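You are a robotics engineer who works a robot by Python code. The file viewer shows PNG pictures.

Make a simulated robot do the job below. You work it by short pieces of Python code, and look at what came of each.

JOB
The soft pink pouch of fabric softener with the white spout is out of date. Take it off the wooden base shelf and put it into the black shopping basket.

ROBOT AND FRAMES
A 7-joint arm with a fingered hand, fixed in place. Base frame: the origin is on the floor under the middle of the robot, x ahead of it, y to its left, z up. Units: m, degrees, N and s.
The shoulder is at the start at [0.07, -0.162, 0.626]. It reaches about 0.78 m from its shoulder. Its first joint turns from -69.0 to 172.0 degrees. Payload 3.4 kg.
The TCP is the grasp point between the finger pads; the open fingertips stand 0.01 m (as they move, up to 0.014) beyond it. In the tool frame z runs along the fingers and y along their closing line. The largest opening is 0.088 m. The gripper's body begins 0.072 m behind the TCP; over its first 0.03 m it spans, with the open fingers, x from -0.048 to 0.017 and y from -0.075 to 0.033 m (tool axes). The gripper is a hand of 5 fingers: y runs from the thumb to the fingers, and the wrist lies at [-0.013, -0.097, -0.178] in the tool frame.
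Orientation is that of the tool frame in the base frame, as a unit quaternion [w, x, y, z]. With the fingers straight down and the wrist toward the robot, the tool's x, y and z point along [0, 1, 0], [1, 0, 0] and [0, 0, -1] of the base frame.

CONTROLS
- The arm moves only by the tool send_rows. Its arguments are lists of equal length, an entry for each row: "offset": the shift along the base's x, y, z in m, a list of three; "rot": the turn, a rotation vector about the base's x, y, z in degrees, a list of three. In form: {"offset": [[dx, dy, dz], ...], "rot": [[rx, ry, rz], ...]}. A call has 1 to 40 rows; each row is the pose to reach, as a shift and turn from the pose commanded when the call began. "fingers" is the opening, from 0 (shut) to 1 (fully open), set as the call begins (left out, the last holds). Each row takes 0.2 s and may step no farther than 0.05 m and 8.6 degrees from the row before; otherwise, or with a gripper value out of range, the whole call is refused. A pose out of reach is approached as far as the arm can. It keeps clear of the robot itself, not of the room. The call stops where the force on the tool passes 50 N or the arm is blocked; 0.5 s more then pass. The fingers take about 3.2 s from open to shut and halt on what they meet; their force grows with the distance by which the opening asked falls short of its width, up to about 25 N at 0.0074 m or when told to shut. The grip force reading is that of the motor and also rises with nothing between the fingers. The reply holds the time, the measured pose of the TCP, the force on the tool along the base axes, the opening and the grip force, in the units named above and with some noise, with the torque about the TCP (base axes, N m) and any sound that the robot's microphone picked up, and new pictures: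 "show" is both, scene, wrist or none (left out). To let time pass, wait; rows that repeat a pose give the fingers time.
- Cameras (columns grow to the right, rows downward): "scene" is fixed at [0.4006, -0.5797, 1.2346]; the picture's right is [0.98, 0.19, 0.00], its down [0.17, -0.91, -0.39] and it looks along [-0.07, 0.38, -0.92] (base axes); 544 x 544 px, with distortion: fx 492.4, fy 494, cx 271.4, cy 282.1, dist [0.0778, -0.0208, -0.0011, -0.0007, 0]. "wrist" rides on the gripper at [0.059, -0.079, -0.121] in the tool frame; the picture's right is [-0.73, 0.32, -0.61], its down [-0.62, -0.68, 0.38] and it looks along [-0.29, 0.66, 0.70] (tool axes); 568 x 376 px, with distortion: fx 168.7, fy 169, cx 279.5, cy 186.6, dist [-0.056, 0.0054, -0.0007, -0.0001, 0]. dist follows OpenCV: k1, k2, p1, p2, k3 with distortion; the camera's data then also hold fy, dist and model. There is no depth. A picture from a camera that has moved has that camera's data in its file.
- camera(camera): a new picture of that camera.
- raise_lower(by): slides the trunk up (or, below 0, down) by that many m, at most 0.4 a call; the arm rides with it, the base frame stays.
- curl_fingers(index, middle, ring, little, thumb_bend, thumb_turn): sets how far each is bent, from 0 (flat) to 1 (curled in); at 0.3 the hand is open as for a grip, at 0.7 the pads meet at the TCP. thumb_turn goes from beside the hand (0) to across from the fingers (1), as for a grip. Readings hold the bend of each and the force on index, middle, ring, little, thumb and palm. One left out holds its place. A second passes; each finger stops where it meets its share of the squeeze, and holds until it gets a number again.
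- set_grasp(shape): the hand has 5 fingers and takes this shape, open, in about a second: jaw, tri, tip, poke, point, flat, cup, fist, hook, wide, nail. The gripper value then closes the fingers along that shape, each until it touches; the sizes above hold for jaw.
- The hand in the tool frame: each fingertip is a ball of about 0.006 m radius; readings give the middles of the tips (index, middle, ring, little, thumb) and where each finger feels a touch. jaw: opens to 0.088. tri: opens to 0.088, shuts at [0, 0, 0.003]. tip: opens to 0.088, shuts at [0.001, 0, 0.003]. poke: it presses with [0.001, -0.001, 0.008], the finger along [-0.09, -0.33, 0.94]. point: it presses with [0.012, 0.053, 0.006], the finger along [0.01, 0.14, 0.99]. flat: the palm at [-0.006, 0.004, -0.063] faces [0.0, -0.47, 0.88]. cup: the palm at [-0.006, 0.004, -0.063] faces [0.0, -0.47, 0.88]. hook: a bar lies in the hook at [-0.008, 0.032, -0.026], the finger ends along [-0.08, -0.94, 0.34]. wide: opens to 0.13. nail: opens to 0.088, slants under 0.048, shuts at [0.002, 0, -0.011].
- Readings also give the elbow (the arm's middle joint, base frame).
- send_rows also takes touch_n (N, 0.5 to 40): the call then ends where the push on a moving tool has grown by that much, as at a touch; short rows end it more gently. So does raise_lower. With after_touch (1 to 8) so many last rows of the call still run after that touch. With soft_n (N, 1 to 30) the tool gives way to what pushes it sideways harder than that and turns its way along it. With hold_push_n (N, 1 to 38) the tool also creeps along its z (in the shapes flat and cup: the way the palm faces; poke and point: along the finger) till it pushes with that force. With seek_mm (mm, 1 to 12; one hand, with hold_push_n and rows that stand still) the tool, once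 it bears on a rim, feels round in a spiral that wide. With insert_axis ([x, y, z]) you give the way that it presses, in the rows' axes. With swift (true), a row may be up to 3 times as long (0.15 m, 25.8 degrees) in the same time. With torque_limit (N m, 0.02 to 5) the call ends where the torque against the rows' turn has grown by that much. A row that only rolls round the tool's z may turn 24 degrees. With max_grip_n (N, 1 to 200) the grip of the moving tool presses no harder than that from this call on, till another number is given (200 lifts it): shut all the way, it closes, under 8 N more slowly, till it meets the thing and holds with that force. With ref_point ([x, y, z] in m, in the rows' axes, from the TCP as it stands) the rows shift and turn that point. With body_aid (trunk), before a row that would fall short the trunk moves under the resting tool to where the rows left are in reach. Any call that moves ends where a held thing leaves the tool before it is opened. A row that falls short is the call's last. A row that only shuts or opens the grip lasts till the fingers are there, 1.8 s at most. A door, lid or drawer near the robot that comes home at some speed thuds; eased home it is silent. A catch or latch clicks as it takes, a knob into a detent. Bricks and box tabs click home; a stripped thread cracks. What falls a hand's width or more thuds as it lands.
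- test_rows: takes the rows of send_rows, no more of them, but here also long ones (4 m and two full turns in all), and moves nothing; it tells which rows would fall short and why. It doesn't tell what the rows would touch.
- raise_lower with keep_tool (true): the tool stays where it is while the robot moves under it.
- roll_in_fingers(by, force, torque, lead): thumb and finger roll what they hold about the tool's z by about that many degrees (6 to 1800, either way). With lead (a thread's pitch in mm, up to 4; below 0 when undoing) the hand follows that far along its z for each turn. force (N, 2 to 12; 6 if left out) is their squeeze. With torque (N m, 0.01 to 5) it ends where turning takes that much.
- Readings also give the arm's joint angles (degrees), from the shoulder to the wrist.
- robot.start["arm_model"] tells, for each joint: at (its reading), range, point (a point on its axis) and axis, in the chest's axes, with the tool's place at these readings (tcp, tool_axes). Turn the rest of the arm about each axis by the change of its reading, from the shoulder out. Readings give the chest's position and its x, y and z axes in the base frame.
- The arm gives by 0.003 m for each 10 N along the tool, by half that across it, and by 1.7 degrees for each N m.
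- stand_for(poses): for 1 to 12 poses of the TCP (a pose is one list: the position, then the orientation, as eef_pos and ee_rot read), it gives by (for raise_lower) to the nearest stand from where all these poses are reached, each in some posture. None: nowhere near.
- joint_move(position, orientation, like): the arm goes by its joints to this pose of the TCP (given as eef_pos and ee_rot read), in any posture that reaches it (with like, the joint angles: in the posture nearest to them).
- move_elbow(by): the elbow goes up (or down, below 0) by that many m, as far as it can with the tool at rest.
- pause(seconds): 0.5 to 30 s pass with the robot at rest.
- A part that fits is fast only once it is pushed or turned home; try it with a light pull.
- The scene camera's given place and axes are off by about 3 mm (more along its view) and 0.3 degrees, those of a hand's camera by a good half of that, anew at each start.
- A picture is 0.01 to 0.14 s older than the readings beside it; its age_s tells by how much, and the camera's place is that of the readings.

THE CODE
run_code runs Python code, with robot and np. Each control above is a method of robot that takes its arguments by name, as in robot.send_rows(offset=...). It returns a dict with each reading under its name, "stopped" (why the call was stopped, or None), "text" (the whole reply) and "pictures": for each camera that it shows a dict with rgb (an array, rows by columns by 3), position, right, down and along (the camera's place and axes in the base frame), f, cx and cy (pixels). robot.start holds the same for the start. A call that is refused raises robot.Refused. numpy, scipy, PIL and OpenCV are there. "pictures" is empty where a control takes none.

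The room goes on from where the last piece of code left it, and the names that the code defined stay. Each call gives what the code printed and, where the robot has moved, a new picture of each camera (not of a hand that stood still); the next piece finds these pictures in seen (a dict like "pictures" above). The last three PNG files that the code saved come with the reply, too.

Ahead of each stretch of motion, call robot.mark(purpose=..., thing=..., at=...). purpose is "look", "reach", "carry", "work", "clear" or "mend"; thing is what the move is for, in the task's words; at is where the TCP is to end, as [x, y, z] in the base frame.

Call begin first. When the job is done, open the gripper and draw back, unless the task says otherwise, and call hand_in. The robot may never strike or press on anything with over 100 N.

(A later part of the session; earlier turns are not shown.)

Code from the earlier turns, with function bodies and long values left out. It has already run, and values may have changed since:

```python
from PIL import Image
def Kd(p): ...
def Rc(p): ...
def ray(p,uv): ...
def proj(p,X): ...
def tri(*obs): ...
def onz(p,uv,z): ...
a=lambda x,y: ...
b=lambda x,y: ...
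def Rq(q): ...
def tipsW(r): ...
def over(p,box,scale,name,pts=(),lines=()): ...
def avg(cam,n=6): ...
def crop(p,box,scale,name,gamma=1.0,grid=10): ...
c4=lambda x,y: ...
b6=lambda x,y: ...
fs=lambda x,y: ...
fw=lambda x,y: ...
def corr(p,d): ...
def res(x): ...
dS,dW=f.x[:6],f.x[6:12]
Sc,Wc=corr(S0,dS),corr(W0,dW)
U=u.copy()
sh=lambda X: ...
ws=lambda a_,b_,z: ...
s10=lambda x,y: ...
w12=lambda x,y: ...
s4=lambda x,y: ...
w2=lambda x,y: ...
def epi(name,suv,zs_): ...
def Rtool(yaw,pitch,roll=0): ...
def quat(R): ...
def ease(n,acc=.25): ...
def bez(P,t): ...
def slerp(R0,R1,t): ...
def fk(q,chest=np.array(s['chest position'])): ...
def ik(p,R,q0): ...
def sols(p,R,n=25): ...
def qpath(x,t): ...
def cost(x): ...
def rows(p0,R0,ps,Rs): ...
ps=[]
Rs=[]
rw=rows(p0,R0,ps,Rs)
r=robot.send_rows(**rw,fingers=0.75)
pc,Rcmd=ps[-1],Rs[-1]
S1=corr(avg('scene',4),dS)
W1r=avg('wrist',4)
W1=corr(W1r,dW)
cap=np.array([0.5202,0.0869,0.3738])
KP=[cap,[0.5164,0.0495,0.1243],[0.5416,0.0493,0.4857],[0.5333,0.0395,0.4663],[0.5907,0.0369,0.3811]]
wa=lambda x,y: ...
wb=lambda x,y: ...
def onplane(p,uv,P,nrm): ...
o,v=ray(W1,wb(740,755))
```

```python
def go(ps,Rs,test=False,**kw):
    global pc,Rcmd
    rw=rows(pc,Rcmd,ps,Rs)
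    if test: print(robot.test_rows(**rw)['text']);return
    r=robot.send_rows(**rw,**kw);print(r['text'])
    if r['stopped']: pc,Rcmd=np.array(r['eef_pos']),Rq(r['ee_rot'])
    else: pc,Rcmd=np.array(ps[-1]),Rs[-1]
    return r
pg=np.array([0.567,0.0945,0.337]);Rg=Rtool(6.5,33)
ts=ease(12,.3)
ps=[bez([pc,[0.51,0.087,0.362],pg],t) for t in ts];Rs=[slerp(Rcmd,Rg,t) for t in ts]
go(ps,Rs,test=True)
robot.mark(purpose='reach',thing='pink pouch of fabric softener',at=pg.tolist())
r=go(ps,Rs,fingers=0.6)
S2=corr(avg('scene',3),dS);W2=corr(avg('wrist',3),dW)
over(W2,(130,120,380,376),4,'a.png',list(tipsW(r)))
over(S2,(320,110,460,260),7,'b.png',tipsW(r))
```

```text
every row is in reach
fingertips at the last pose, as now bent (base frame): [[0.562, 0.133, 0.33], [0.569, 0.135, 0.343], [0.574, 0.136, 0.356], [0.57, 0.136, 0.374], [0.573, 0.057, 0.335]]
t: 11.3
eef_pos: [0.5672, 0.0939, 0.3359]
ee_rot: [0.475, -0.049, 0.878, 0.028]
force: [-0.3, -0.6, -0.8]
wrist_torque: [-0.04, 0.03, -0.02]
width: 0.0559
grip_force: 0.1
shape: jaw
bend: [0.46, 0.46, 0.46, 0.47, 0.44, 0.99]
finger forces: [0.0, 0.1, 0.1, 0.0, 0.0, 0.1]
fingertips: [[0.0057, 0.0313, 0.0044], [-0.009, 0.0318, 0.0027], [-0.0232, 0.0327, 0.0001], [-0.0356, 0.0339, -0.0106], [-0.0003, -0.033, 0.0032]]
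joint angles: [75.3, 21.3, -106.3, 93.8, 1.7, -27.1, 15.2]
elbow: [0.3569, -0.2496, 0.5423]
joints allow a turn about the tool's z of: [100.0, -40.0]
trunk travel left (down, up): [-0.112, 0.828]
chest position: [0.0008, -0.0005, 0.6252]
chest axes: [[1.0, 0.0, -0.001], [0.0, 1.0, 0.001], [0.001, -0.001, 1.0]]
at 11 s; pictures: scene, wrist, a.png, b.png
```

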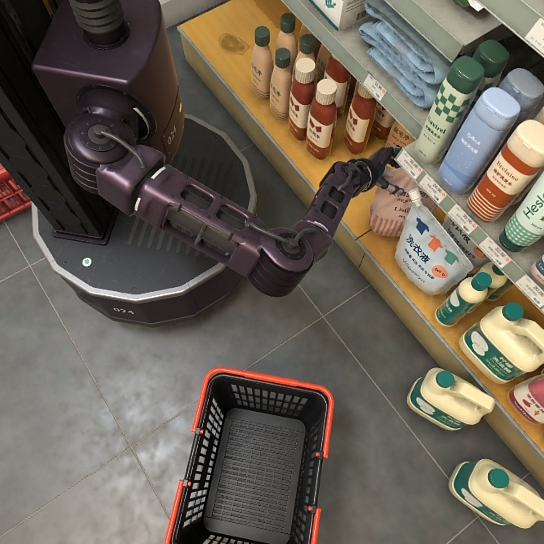

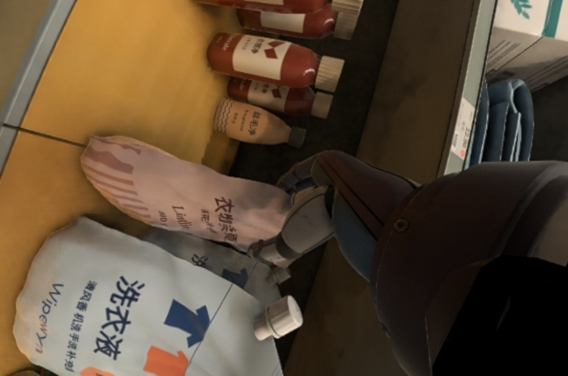

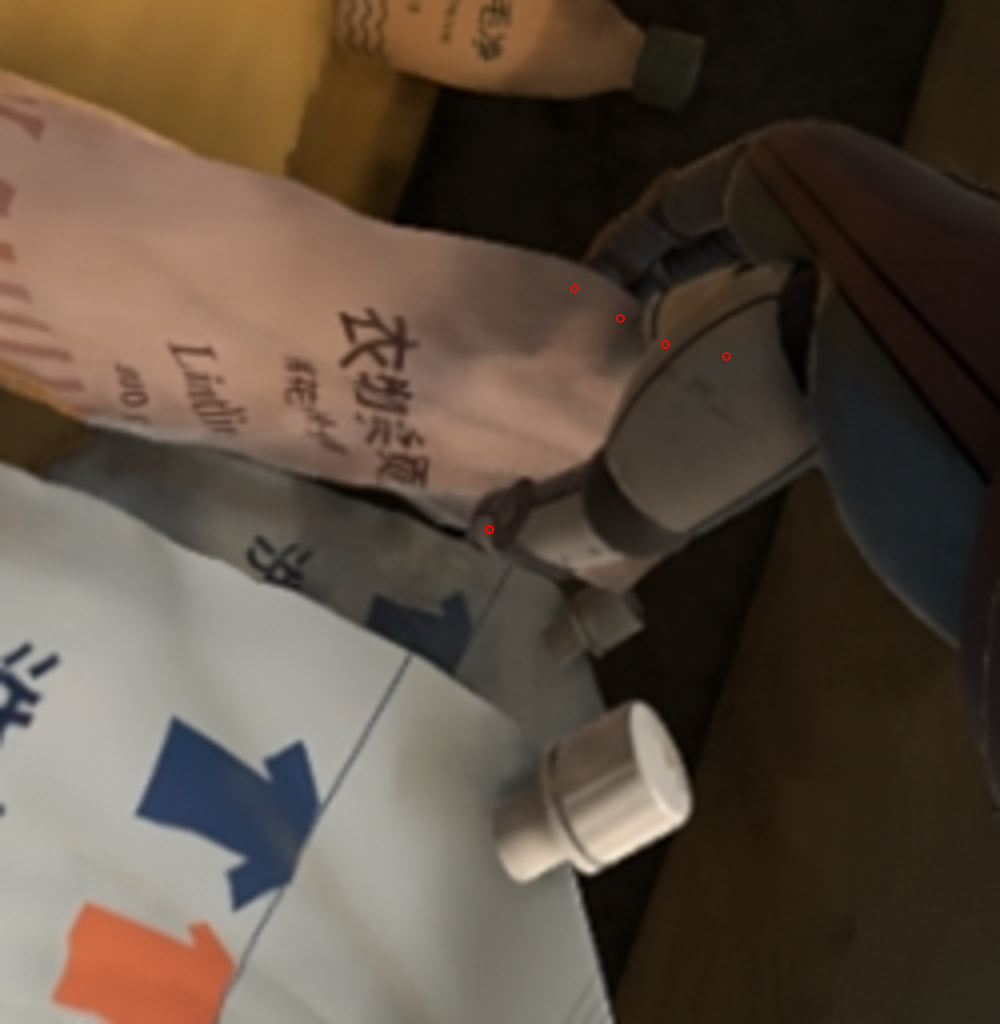

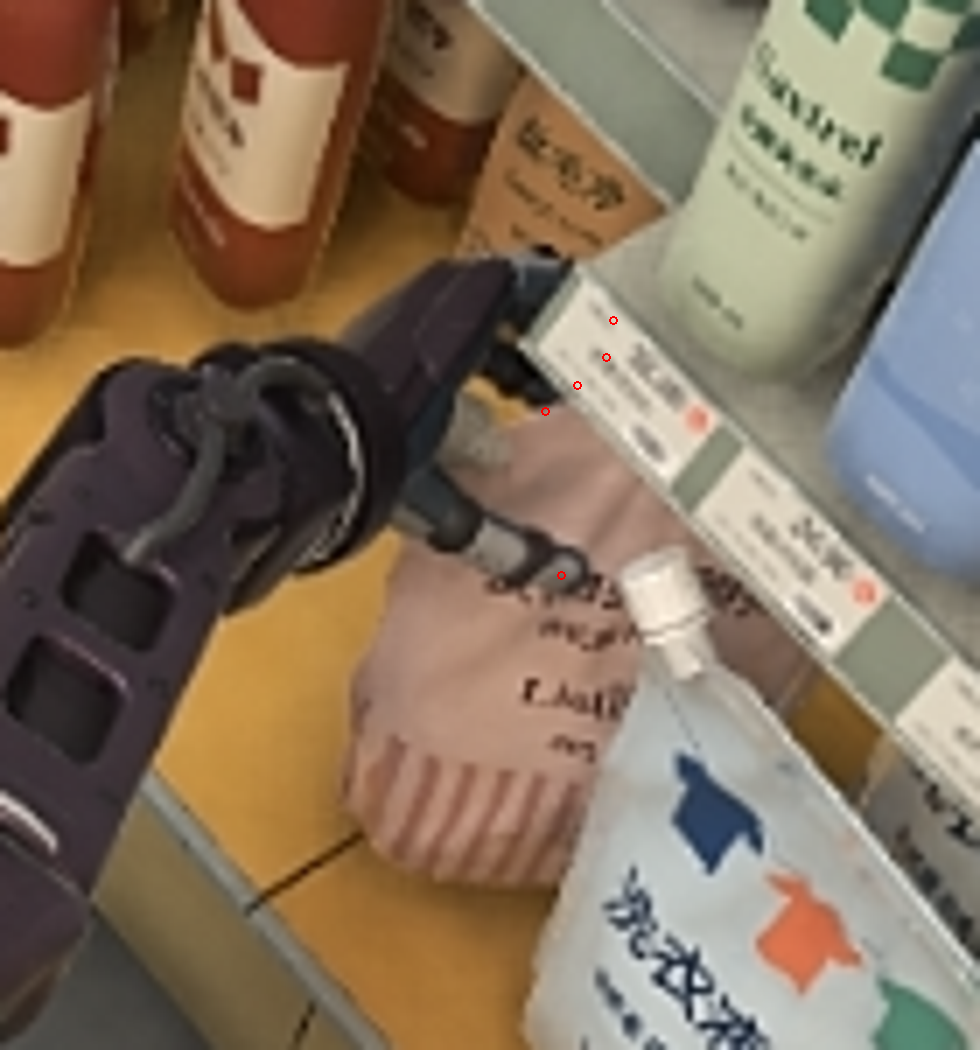

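```python
r=go([pc],[Rcmd],fingers=0.0)
S3=corr(avg('scene',3),dS);W3=corr(avg('wrist',3),dW)
over(W3,(130,120,380,376),4,'a.png',list(tipsW(r)))
over(S3,(320,110,460,260),7,'b.png',tipsW(r))
print(robot.camera(camera='wrist')['text'])
```

```text
t: 14.1
eef_pos: [0.566, 0.0957, 0.3358]
ee_rot: [0.475, -0.049, 0.878, 0.028]
force: [0.5, -0.8, -0.4]
mean force: [0.07, 0.01, 0.06]
wrist_torque: [-0.02, 0.05, -0.01]
width: 0.0001
grip_force: 25.4
shape: jaw
bend: [0.69, 0.72, 0.72, 0.72, 0.7, 1.0]
finger forces: [0.0, 0.1, 0.0, 0.0, 0.0, 0.0]
fingertips: [[0.0059, 0.0035, 0.0041], [-0.0096, -0.0017, 0.0026], [-0.023, -0.001, 0.0001], [-0.0363, 0.0009, -0.0104], [-0.0001, -0.009, 0.0042]]
joint angles: [75.3, 21.1, -106.3, 93.7, 1.7, -27.1, 15.2]
elbow: [0.3569, -0.2496, 0.5423]
joints allow a turn about the tool's z of: [100.0, -40.0]
trunk travel left (down, up): [-0.112, 0.828]
chest position: [0.0008, -0.0005, 0.6252]
chest axes: [[1.0, 0.0, -0.001], [0.0, 1.0, 0.001], [0.001, -0.001, 1.0]]
taken
at 17 s; pictures: scene, wrist, a.png, b.png
```

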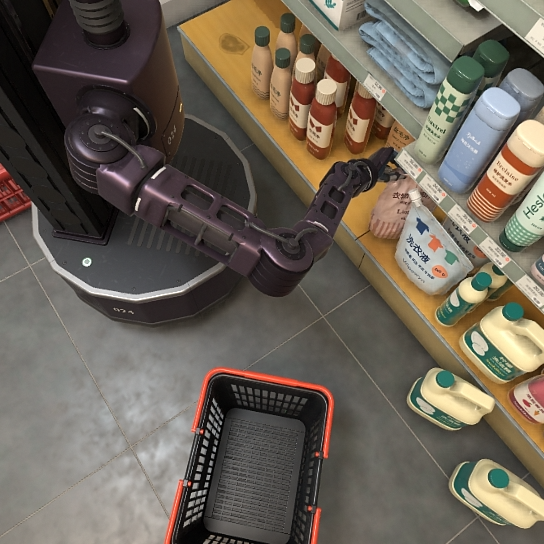

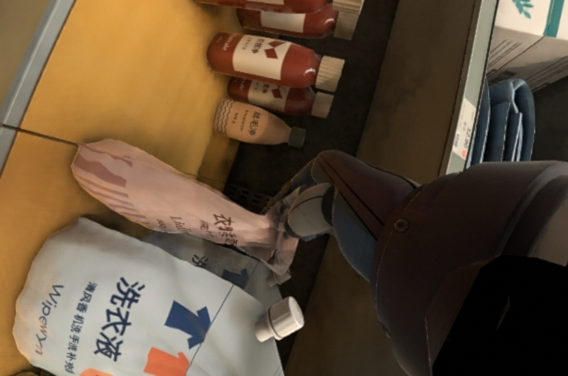

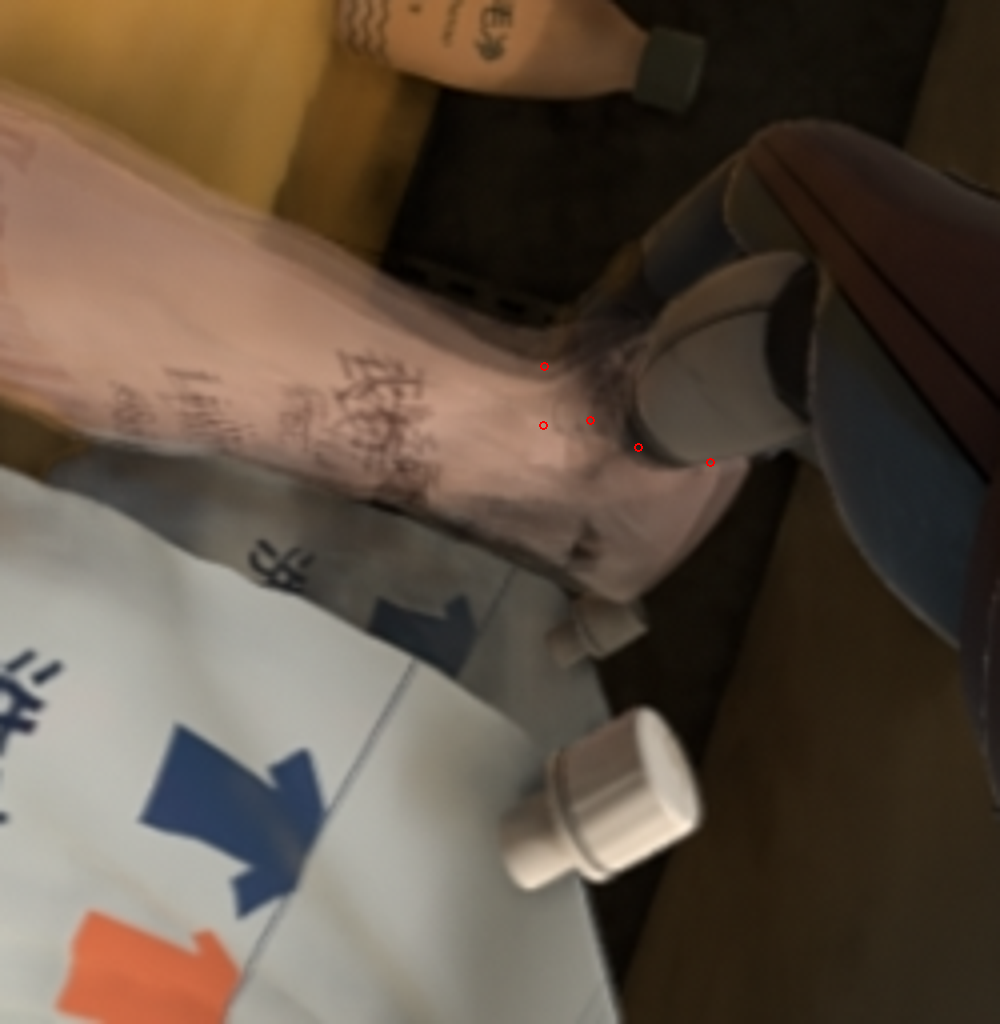

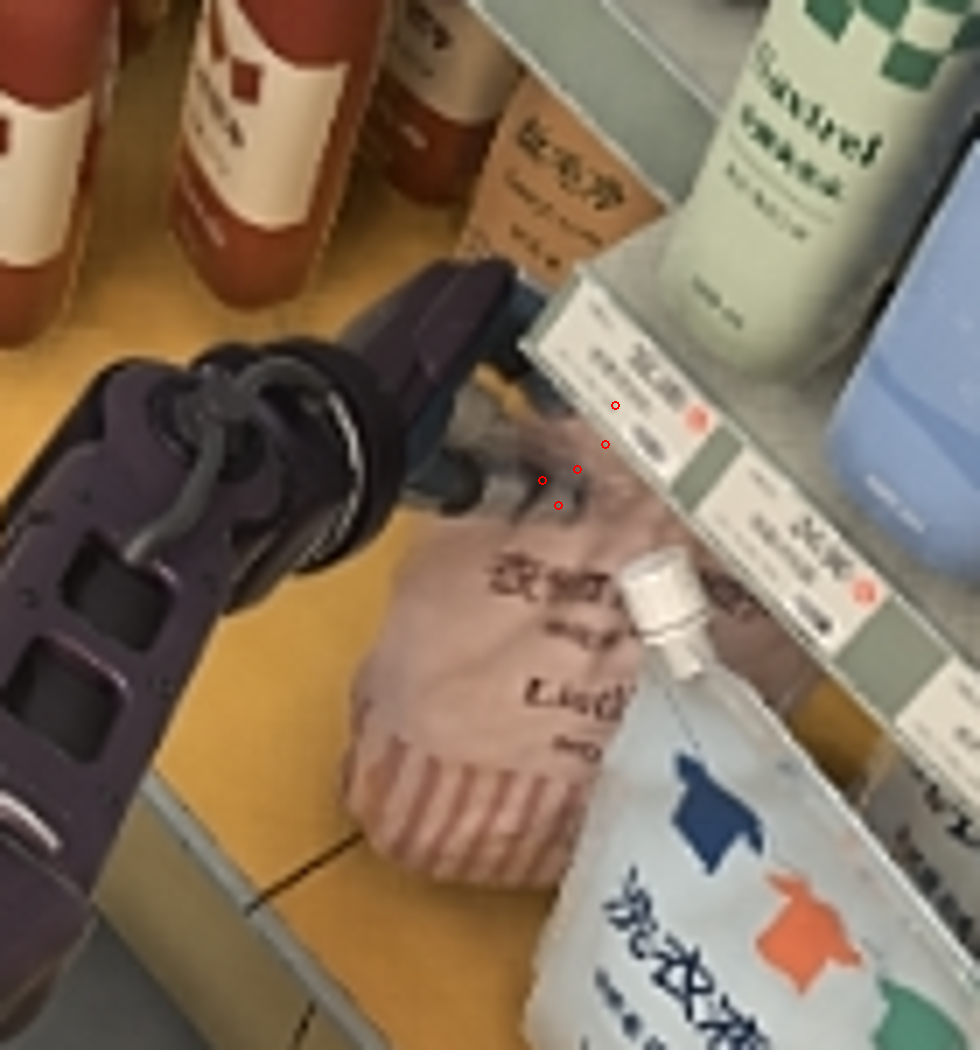

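```python
S4=corr(seen['scene'],dS);W4=corr(seen['wrist'],dW)
crop(W4,(180,140,360,300),6,'a.png',0.6)
crop(S4,(355,145,455,250),10,'b.png',0.8)
crop(W4,(0,0,568,376),2,'c.png',0.7)
```

```text
at 17 s; pictures: a.png, b.png, c.png
```

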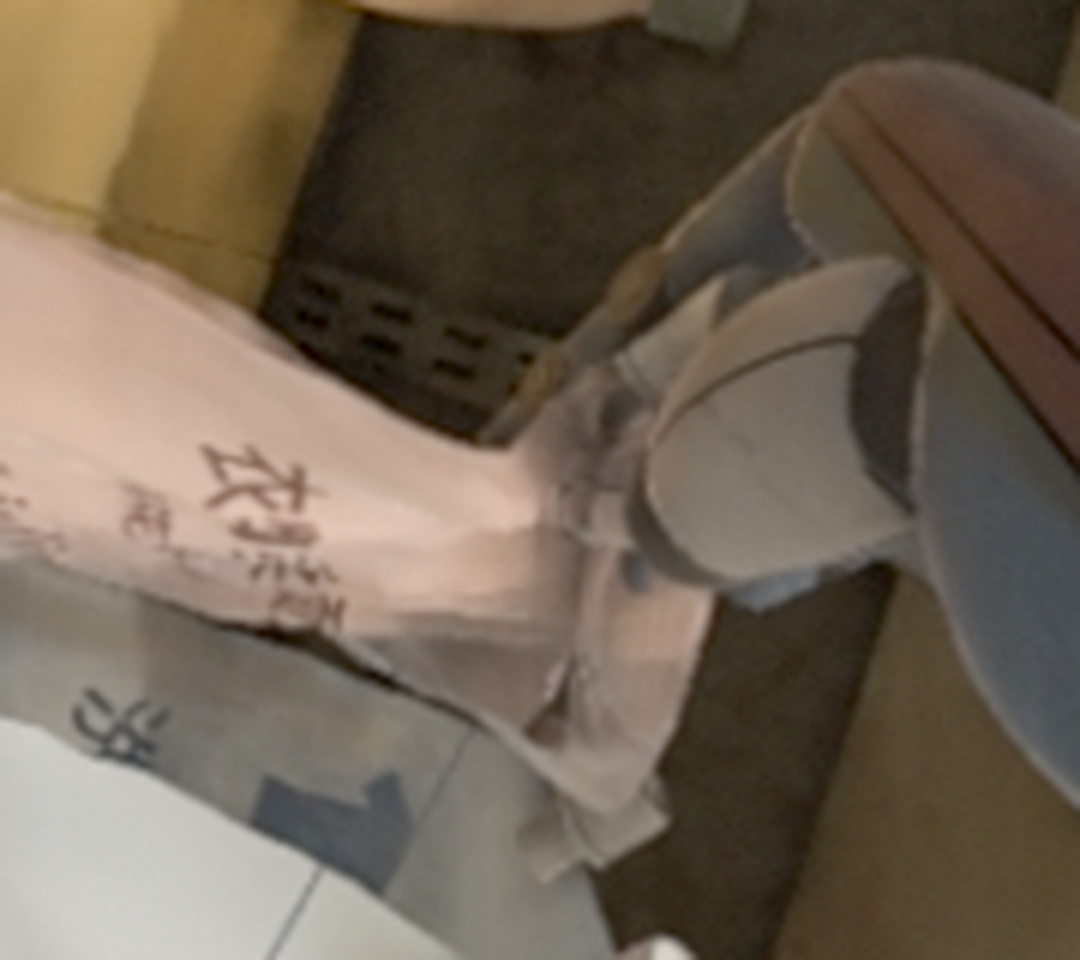

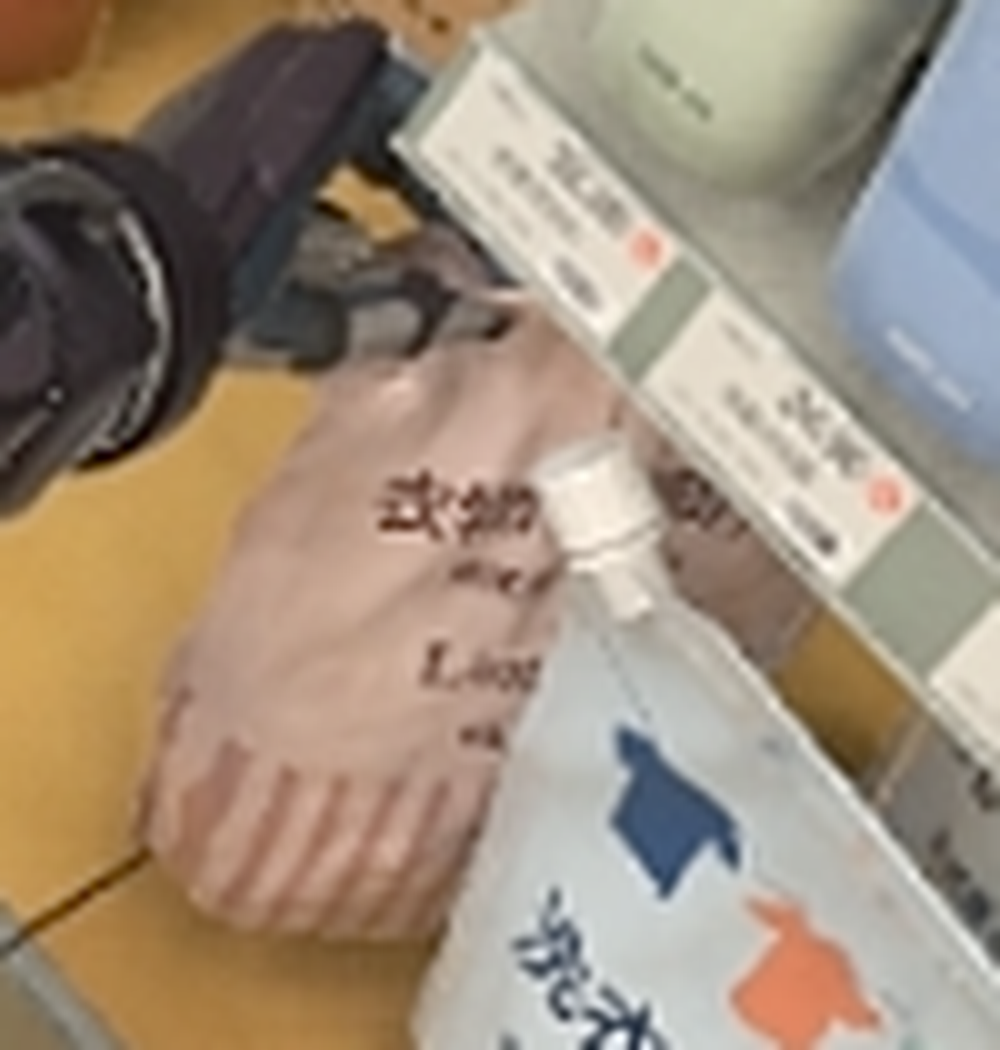

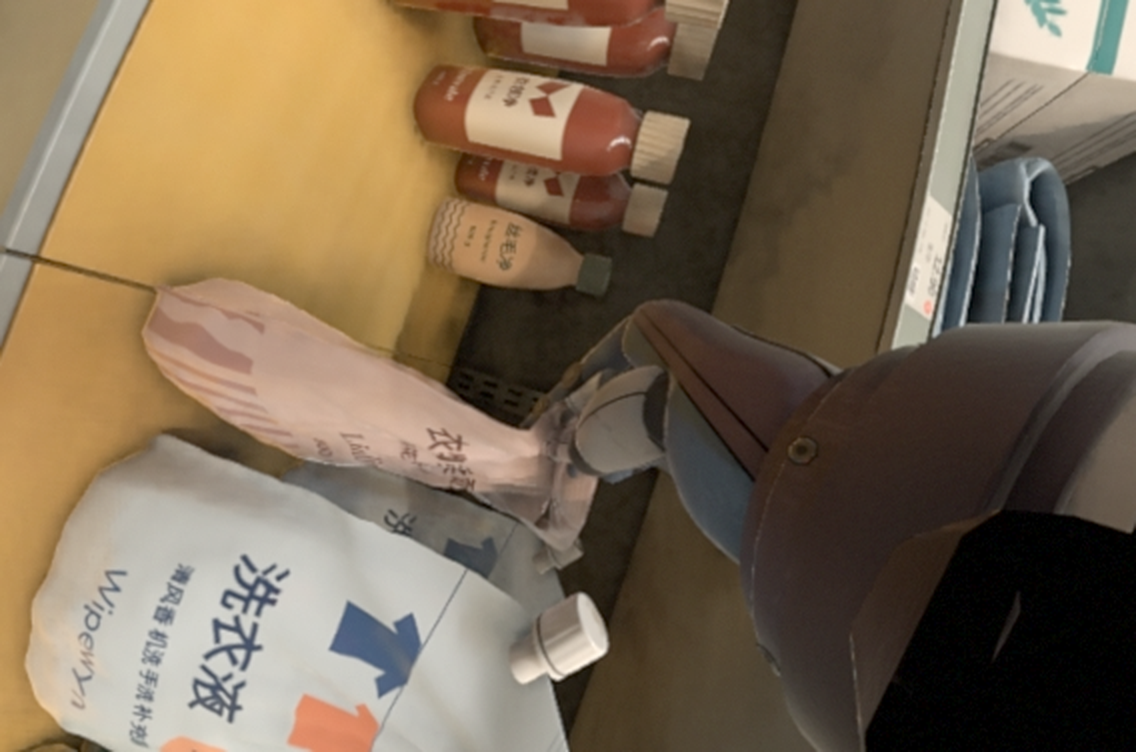

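```python
robot.mark(purpose='carry',thing='pink pouch of fabric softener',at=[0.37,-0.50,0.22])
p1=pc+np.array([-0.028,0.0,0.04])
ts=ease(8,.3)
ps=[bez([pc,pc+np.array([0,0,0.025]),p1],t) for t in ts]
r=go(ps,[Rcmd]*len(ps),show='both')
S5=corr(r['pictures']['scene'],dS);W5=corr(r['pictures']['wrist'],dW)
crop(W5,(0,60,380,376),3,'a.png',0.7)
crop(S5,(320,110,460,260),7,'b.png',0.8)
```

```text
t: 19.5
eef_pos: [0.5387, 0.0939, 0.3753]
ee_rot: [0.476, -0.05, 0.878, 0.027]
force: [0.9, 0.1, -7.8]
wrist_torque: [0.04, 0.07, 0.0]
width: 0.0001
grip_force: 25.2
shape: jaw
bend: [0.76, 0.66, 0.68, 0.72, 0.7, 1.0]
finger forces: [0.0, 0.0, 0.0, 0.1, 0.0, 0.0]
fingertips: [[0.0028, -0.0137, -0.0038], [-0.0102, 0.0064, 0.0067], [-0.0255, 0.0044, 0.0034], [-0.0356, 0.0006, -0.0101], [-0.017, -0.0013, -0.001]]
joint angles: [81.0, 23.6, -107.6, 105.2, 5.3, -34.9, 15.9]
elbow: [0.3606, -0.2611, 0.5707]
joints allow a turn about the tool's z of: [120.0, -50.0]
trunk travel left (down, up): [-0.112, 0.828]
chest position: [0.0005, -0.0006, 0.6253]
chest axes: [[1.0, 0.0, -0.002], [0.0, 1.0, 0.0009], [0.002, -0.0009, 1.0]]
at 20 s; pictures: scene, wrist, a.png, b.png
```

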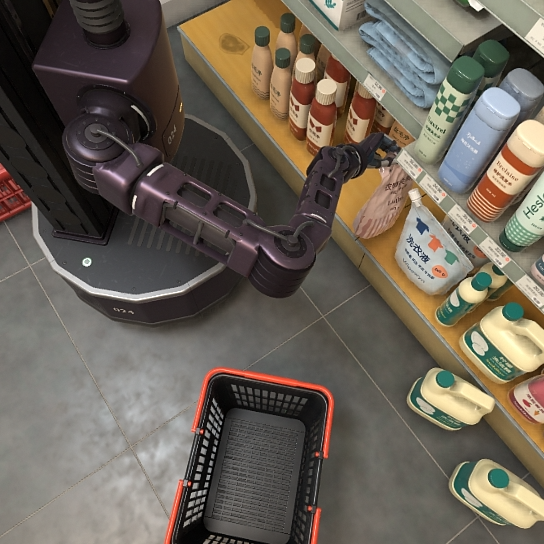

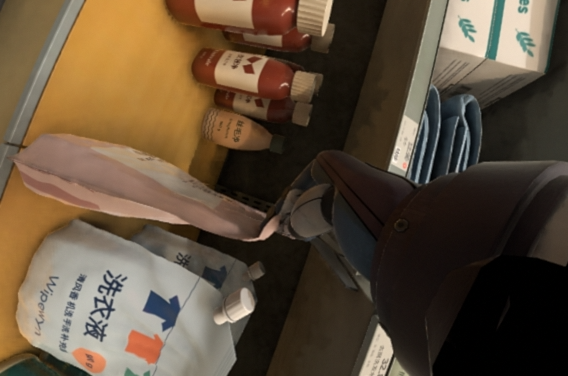

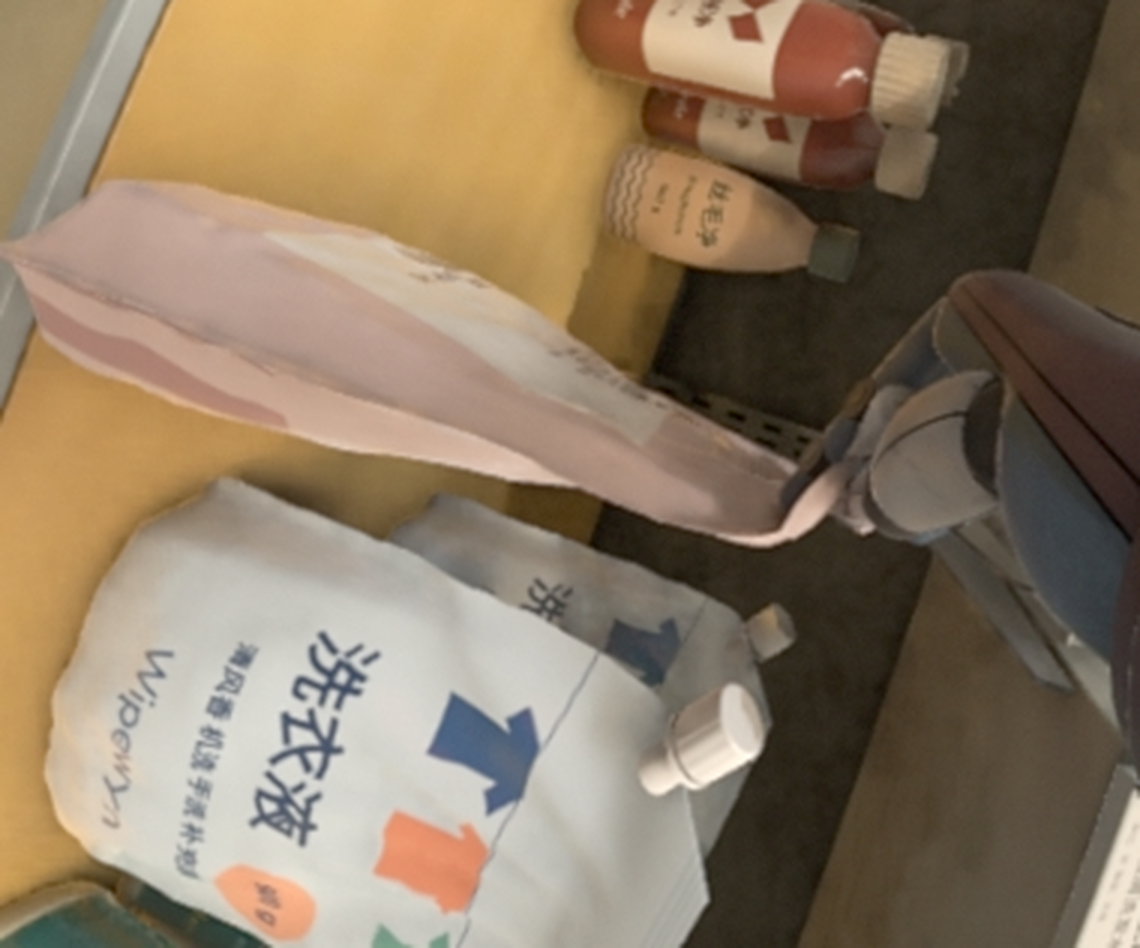

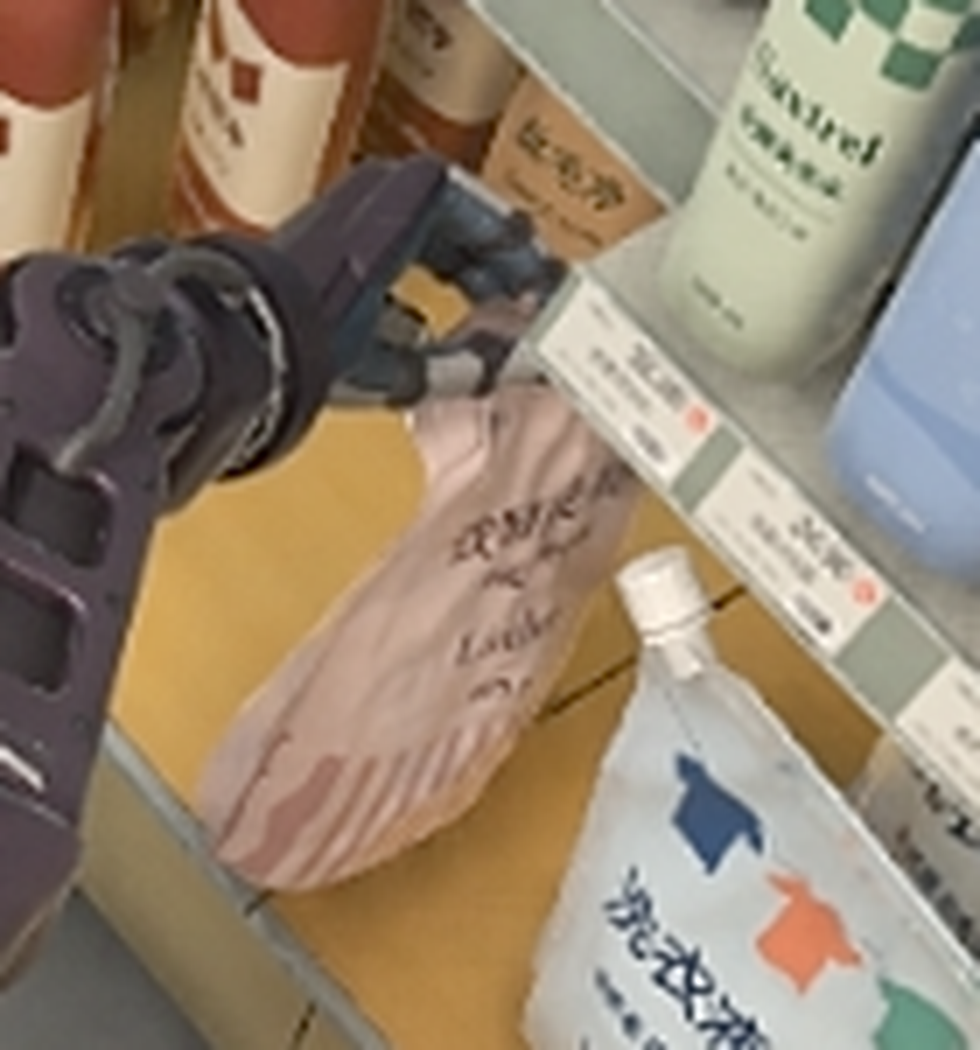

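```python
from scipy.interpolate import CubicSpline
def spline(P,ts):
    P=np.array(P,float);d=np.r_[0,np.cumsum(np.linalg.norm(np.diff(P,axis=0),axis=1))];return list(CubicSpline(d/d[-1],P,bc_type='natural')(ts))
s7=lambda x,y:(320+x/7-.5,110+y/7-.5);w3=lambda x,y:(x/3-.5,60+y/3-.5)
print('near bottom corner',tri((S5,s7(215,860)),(W5,w3(5,255))),'stripe',tri((S5,s7(330,760)),(W5,w3(285,420))))
ts=ease(40,.22)
ps=spline([pc,[0.485,0.045,0.388],[0.45,-0.03,0.41],[0.455,-0.13,0.47],[0.465,-0.25,0.515],[0.43,-0.41,0.52],[0.37,-0.53,0.505]],ts)
sm=lambda t:np.clip(t,0,1)**2*(3-2*np.clip(t,0,1))
Rs=[Rtool(6.5-71.5*sm((t-.15)/.85),33+17*sm((t-.2)/.8)) for t in ts]
go(ps,Rs,test=True)
q=np.array(r['joint angles'])
for p,R in list(zip(ps,Rs))[::2]:
    q,e=ik(p,R,q);print(p.round(3),sh(p).round(3),q.round(0),round(e,1),fk(q)[2][3].round(2))
go(ps[::2]+[ps[-1],np.array([0.37,-0.53,0.35]),np.array([0.35,-0.51,0.2])],Rs[::2]+[Rs[-1]]*3,test=True)
```

```text
near bottom corner (array([0.4949, 0.0347, 0.1763]), [0.0003, 0.0003]) stripe (array([0.5218, 0.0379, 0.2492]), [0.0009, 0.0009])
every row is in reach
fingertips at the last pose, as now bent (base frame): [[0.35, -0.531, 0.508], [0.374, -0.537, 0.507], [0.386, -0.546, 0.52], [0.38, -0.55, 0.537], [0.384, -0.536, 0.527]]
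[0.538 0.094 0.377] [-0.016  0.047  0.377] [  81.   24. -108.  105.    5.  -35.   16.] 0.0 [ 0.36 -0.26  0.57]
[0.53  0.087 0.379] [-0.017  0.036  0.379] [  81.   25. -108.  108.    5.  -36.   16.] 0.0 [ 0.36 -0.27  0.57]
[0.514 0.074 0.381] [-0.019  0.016  0.381] [  81.   28. -108.  113.    4.  -38.   16.] 0.0 [ 0.35 -0.28  0.57]
[0.492 0.053 0.386] [-0.02  -0.014  0.386] [  81.   33. -108.  120.    2.  -41.   16.] 0.0 [ 0.34 -0.31  0.57]
[0.469 0.02  0.394] [-0.013 -0.054  0.394] [  81.   40. -109.  128.    1.  -42.   15.] 0.0 [ 0.32 -0.34  0.58]
[ 0.452 -0.02   0.406] [ 0.004 -0.095  0.406] [  83.   49. -111.  135.    1.  -40.   14.] 0.0 [ 0.29 -0.38  0.59]
[ 0.447 -0.06   0.426] [ 0.028 -0.127  0.426] [  88.   58. -112.  139.    5.  -39.   12.] 0.0 [ 0.26 -0.41  0.61]
[ 0.45  -0.098  0.45 ] [ 0.057 -0.152  0.45 ] [  95.   65. -113.  141.   13.  -38.   10.] 0.0 [ 0.23 -0.43  0.63]
[ 0.456 -0.137  0.474] [ 0.088 -0.175  0.474] [ 102.   70. -114.  142.   24.  -39.    5.] 0.0 [ 0.2  -0.44  0.64]
[ 0.462 -0.178  0.493] [ 0.121 -0.2    0.493] [ 108.   76. -114.  141.   34.  -41.    0.] 0.0 [ 0.17 -0.46  0.65]
[ 0.465 -0.22   0.508] [ 0.153 -0.228  0.508] [ 112.   81. -113.  139.   43.  -45.   -4.] 0.0 [ 0.14 -0.46  0.64]
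[ 0.464 -0.264  0.518] [ 0.184 -0.26   0.518] [ 114.   85. -111.  137.   49.  -49.   -6.] 0.0 [ 0.12 -0.47  0.64]
[ 0.459 -0.309  0.522] [ 0.211 -0.295  0.522] [ 116.   89. -110.  135.   53.  -53.   -8.] 0.0 [ 0.1  -0.47  0.63]
[ 0.449 -0.353  0.523] [ 0.235 -0.334  0.523] [ 117.   94. -108.  132.   56.  -56.  -10.] 0.0 [ 0.08 -0.47  0.62]
[ 0.435 -0.397  0.521] [ 0.256 -0.375  0.521] [ 117.   99. -107.  129.   58.  -58.  -13.] 0.0 [ 0.06 -0.47  0.61]
[ 0.418 -0.439  0.517] [ 0.273 -0.416  0.517] [ 117.  103. -105.  125.   60.  -59.  -16.] 0.0 [ 0.03 -0.47  0.6 ]
[ 0.4   -0.475  0.513] [ 0.286 -0.455  0.513] [ 117.  107. -104.  122.   63.  -59.  -22.] 0.0 [ 0.01 -0.47  0.59]
[ 0.385 -0.502  0.509] [ 0.295 -0.484  0.509] [ 117.  110. -103.  119.   66.  -58.  -27.] 0.0 [-0.   -0.46  0.58]
[ 0.376 -0.52   0.506] [ 0.301 -0.504  0.506] [ 117.  112. -102.  116.   68.  -57.  -31.] 0.0 [-0.01 -0.46  0.58]
[ 0.371 -0.529  0.505] [ 0.303 -0.514  0.505] [ 117.  113. -102.  115.   69.  -57.  -34.] 0.0 [-0.01 -0.46  0.58]
every row is in reach
fingertips at the last pose, as now bent (base frame): [[0.334, -0.51, 0.2], [0.355, -0.519, 0.202], [0.355, -0.527, 0.215], [0.357, -0.529, 0.231], [0.359, -0.514, 0.212]]
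at 24 s; pictures: scene, wrist
```

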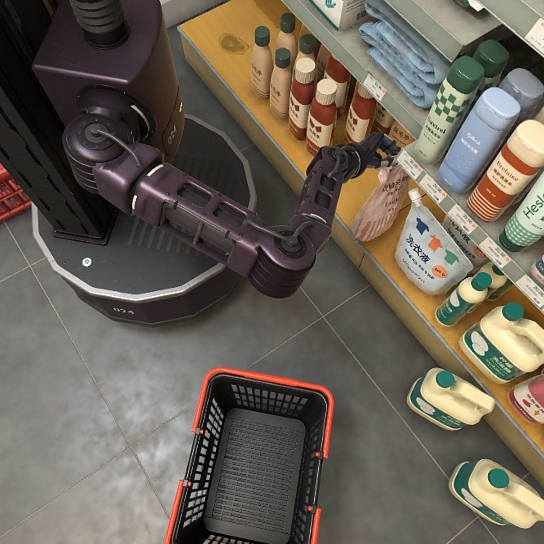

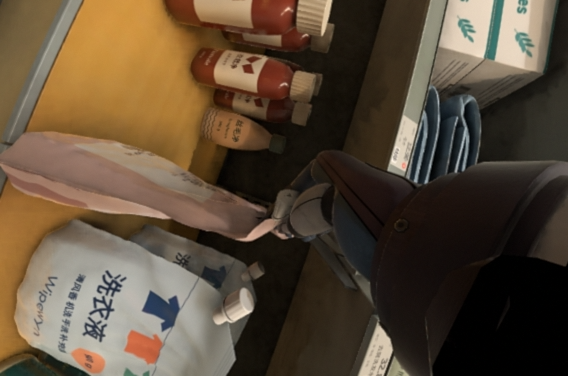

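```python
S6=corr(seen['scene'],dS);W6=corr(seen['wrist'],dW)
S7=corr(robot.camera(camera='scene')['pictures']['scene'],dS);W7=corr(robot.camera(camera='wrist')['pictures']['wrist'],dW)
def strip(pl,box,scale,name,gamma=.8,ax=1):
    arr=np.concatenate([np.asarray(p['rgb'])[box[1]:box[3],box[0]:box[2]] for p in pl],ax)
    im=Image.fromarray((255*(arr/255.)**gamma).astype(np.uint8));im.resize((im.width*scale,im.height*scale),Image.LANCZOS).save(name)
strip([S5,S6,S7],(345,130,420,250),7,'a.png')
strip([W5,W6,W7],(220,150,340,260),4,'b.png',.6)
```

```text
at 29 s; pictures: a.png, b.png
```

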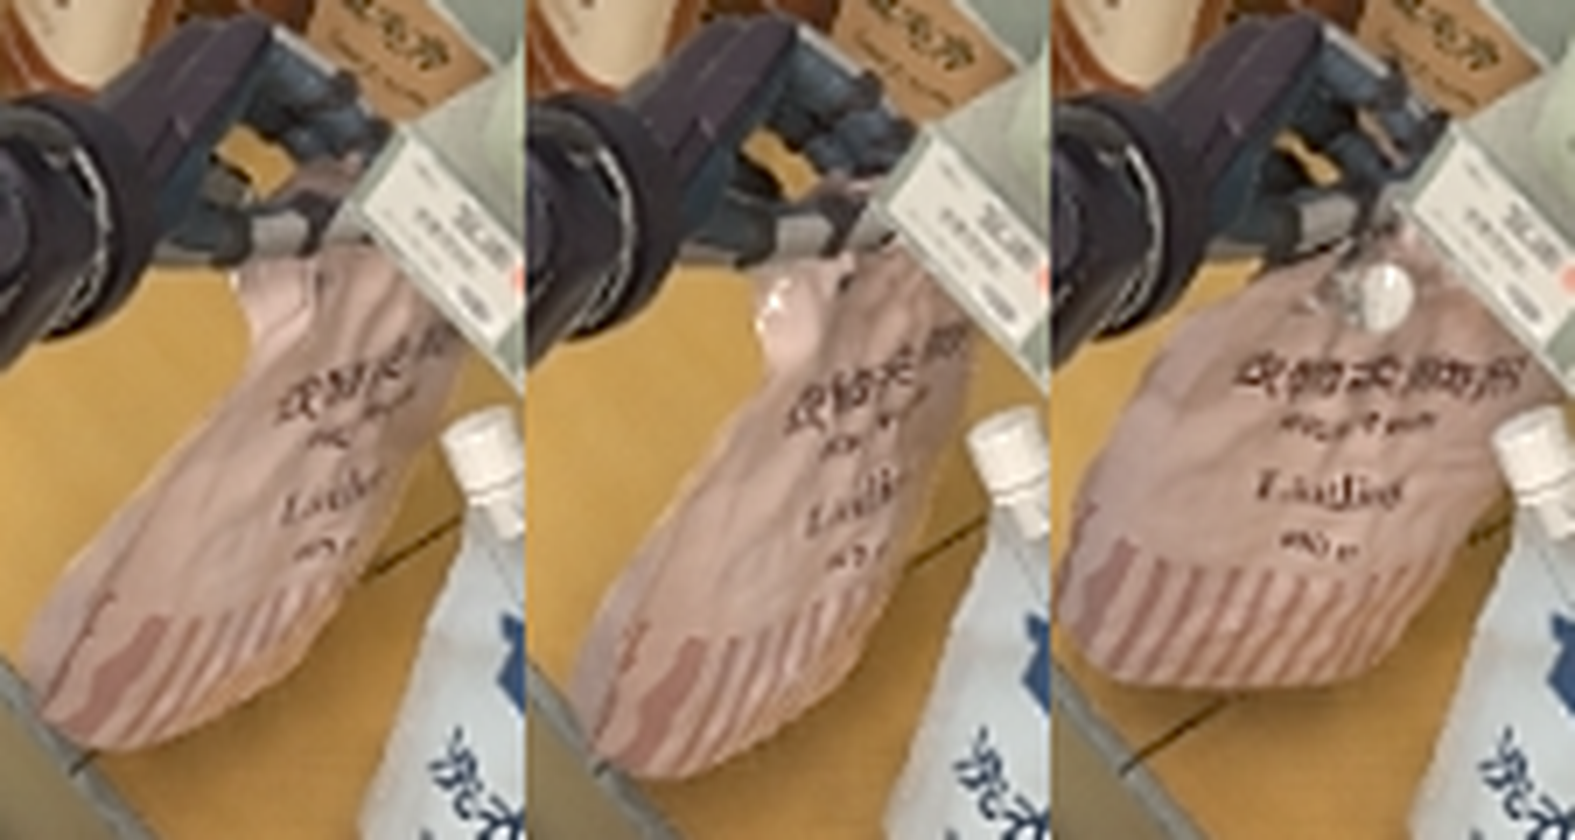

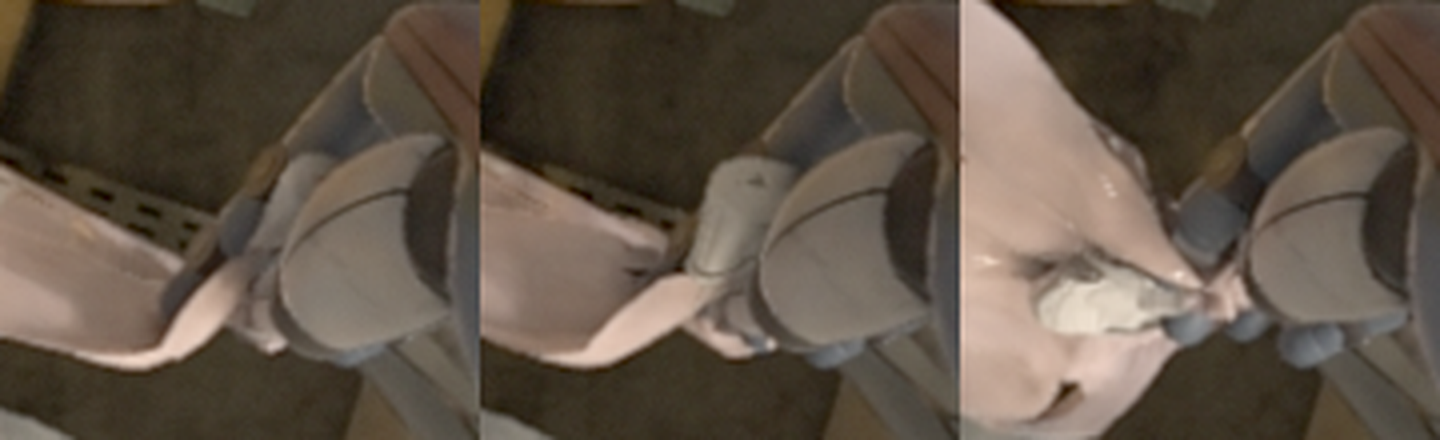

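```python
r=robot.pause(seconds=0.5);print(r['text'])
S8=corr(robot.camera(camera='scene')['pictures']['scene'],dS);W8=corr(robot.camera(camera='wrist')['pictures']['wrist'],dW)
strip([S7,S8],(335,130,430,250),7,'a.png')
strip([W7,W8],(0,60,380,300),3,'b.png',.7,0)
```

```text
t: 32.6
eef_pos: [0.5391, 0.094, 0.3756]
ee_rot: [0.475, -0.05, 0.878, 0.027]
force: [0.3, 0.7, -9.3]
mean force: [0.34, 0.24, -8.0]
wrist_torque: [0.0, -0.02, -0.02]
width: 0.0001
grip_force: 25.1
shape: jaw
bend: [0.75, 0.75, 0.74, 0.72, 0.7, 1.0]
finger forces: [0.0, 0.0, 0.1, 0.0, 0.1, 0.1]
fingertips: [[0.0033, -0.0098, -0.003], [-0.0084, -0.0062, 0.0003], [-0.0222, -0.0059, -0.0015], [-0.0354, -0.0014, -0.0102], [-0.0174, 0.0214, -0.0123]]
joint angles: [81.0, 23.6, -107.6, 105.2, 5.6, -34.8, 15.8]
elbow: [0.3592, -0.261, 0.573]
trunk travel left (down, up): [-0.112, 0.828]
chest position: [0.0005, -0.0005, 0.6253]
chest axes: [[1.0, 0.0, -0.002], [0.0, 1.0, 0.0009], [0.002, -0.0009, 1.0]]
at 34 s; pictures: scene, wrist, a.png, b.png
```

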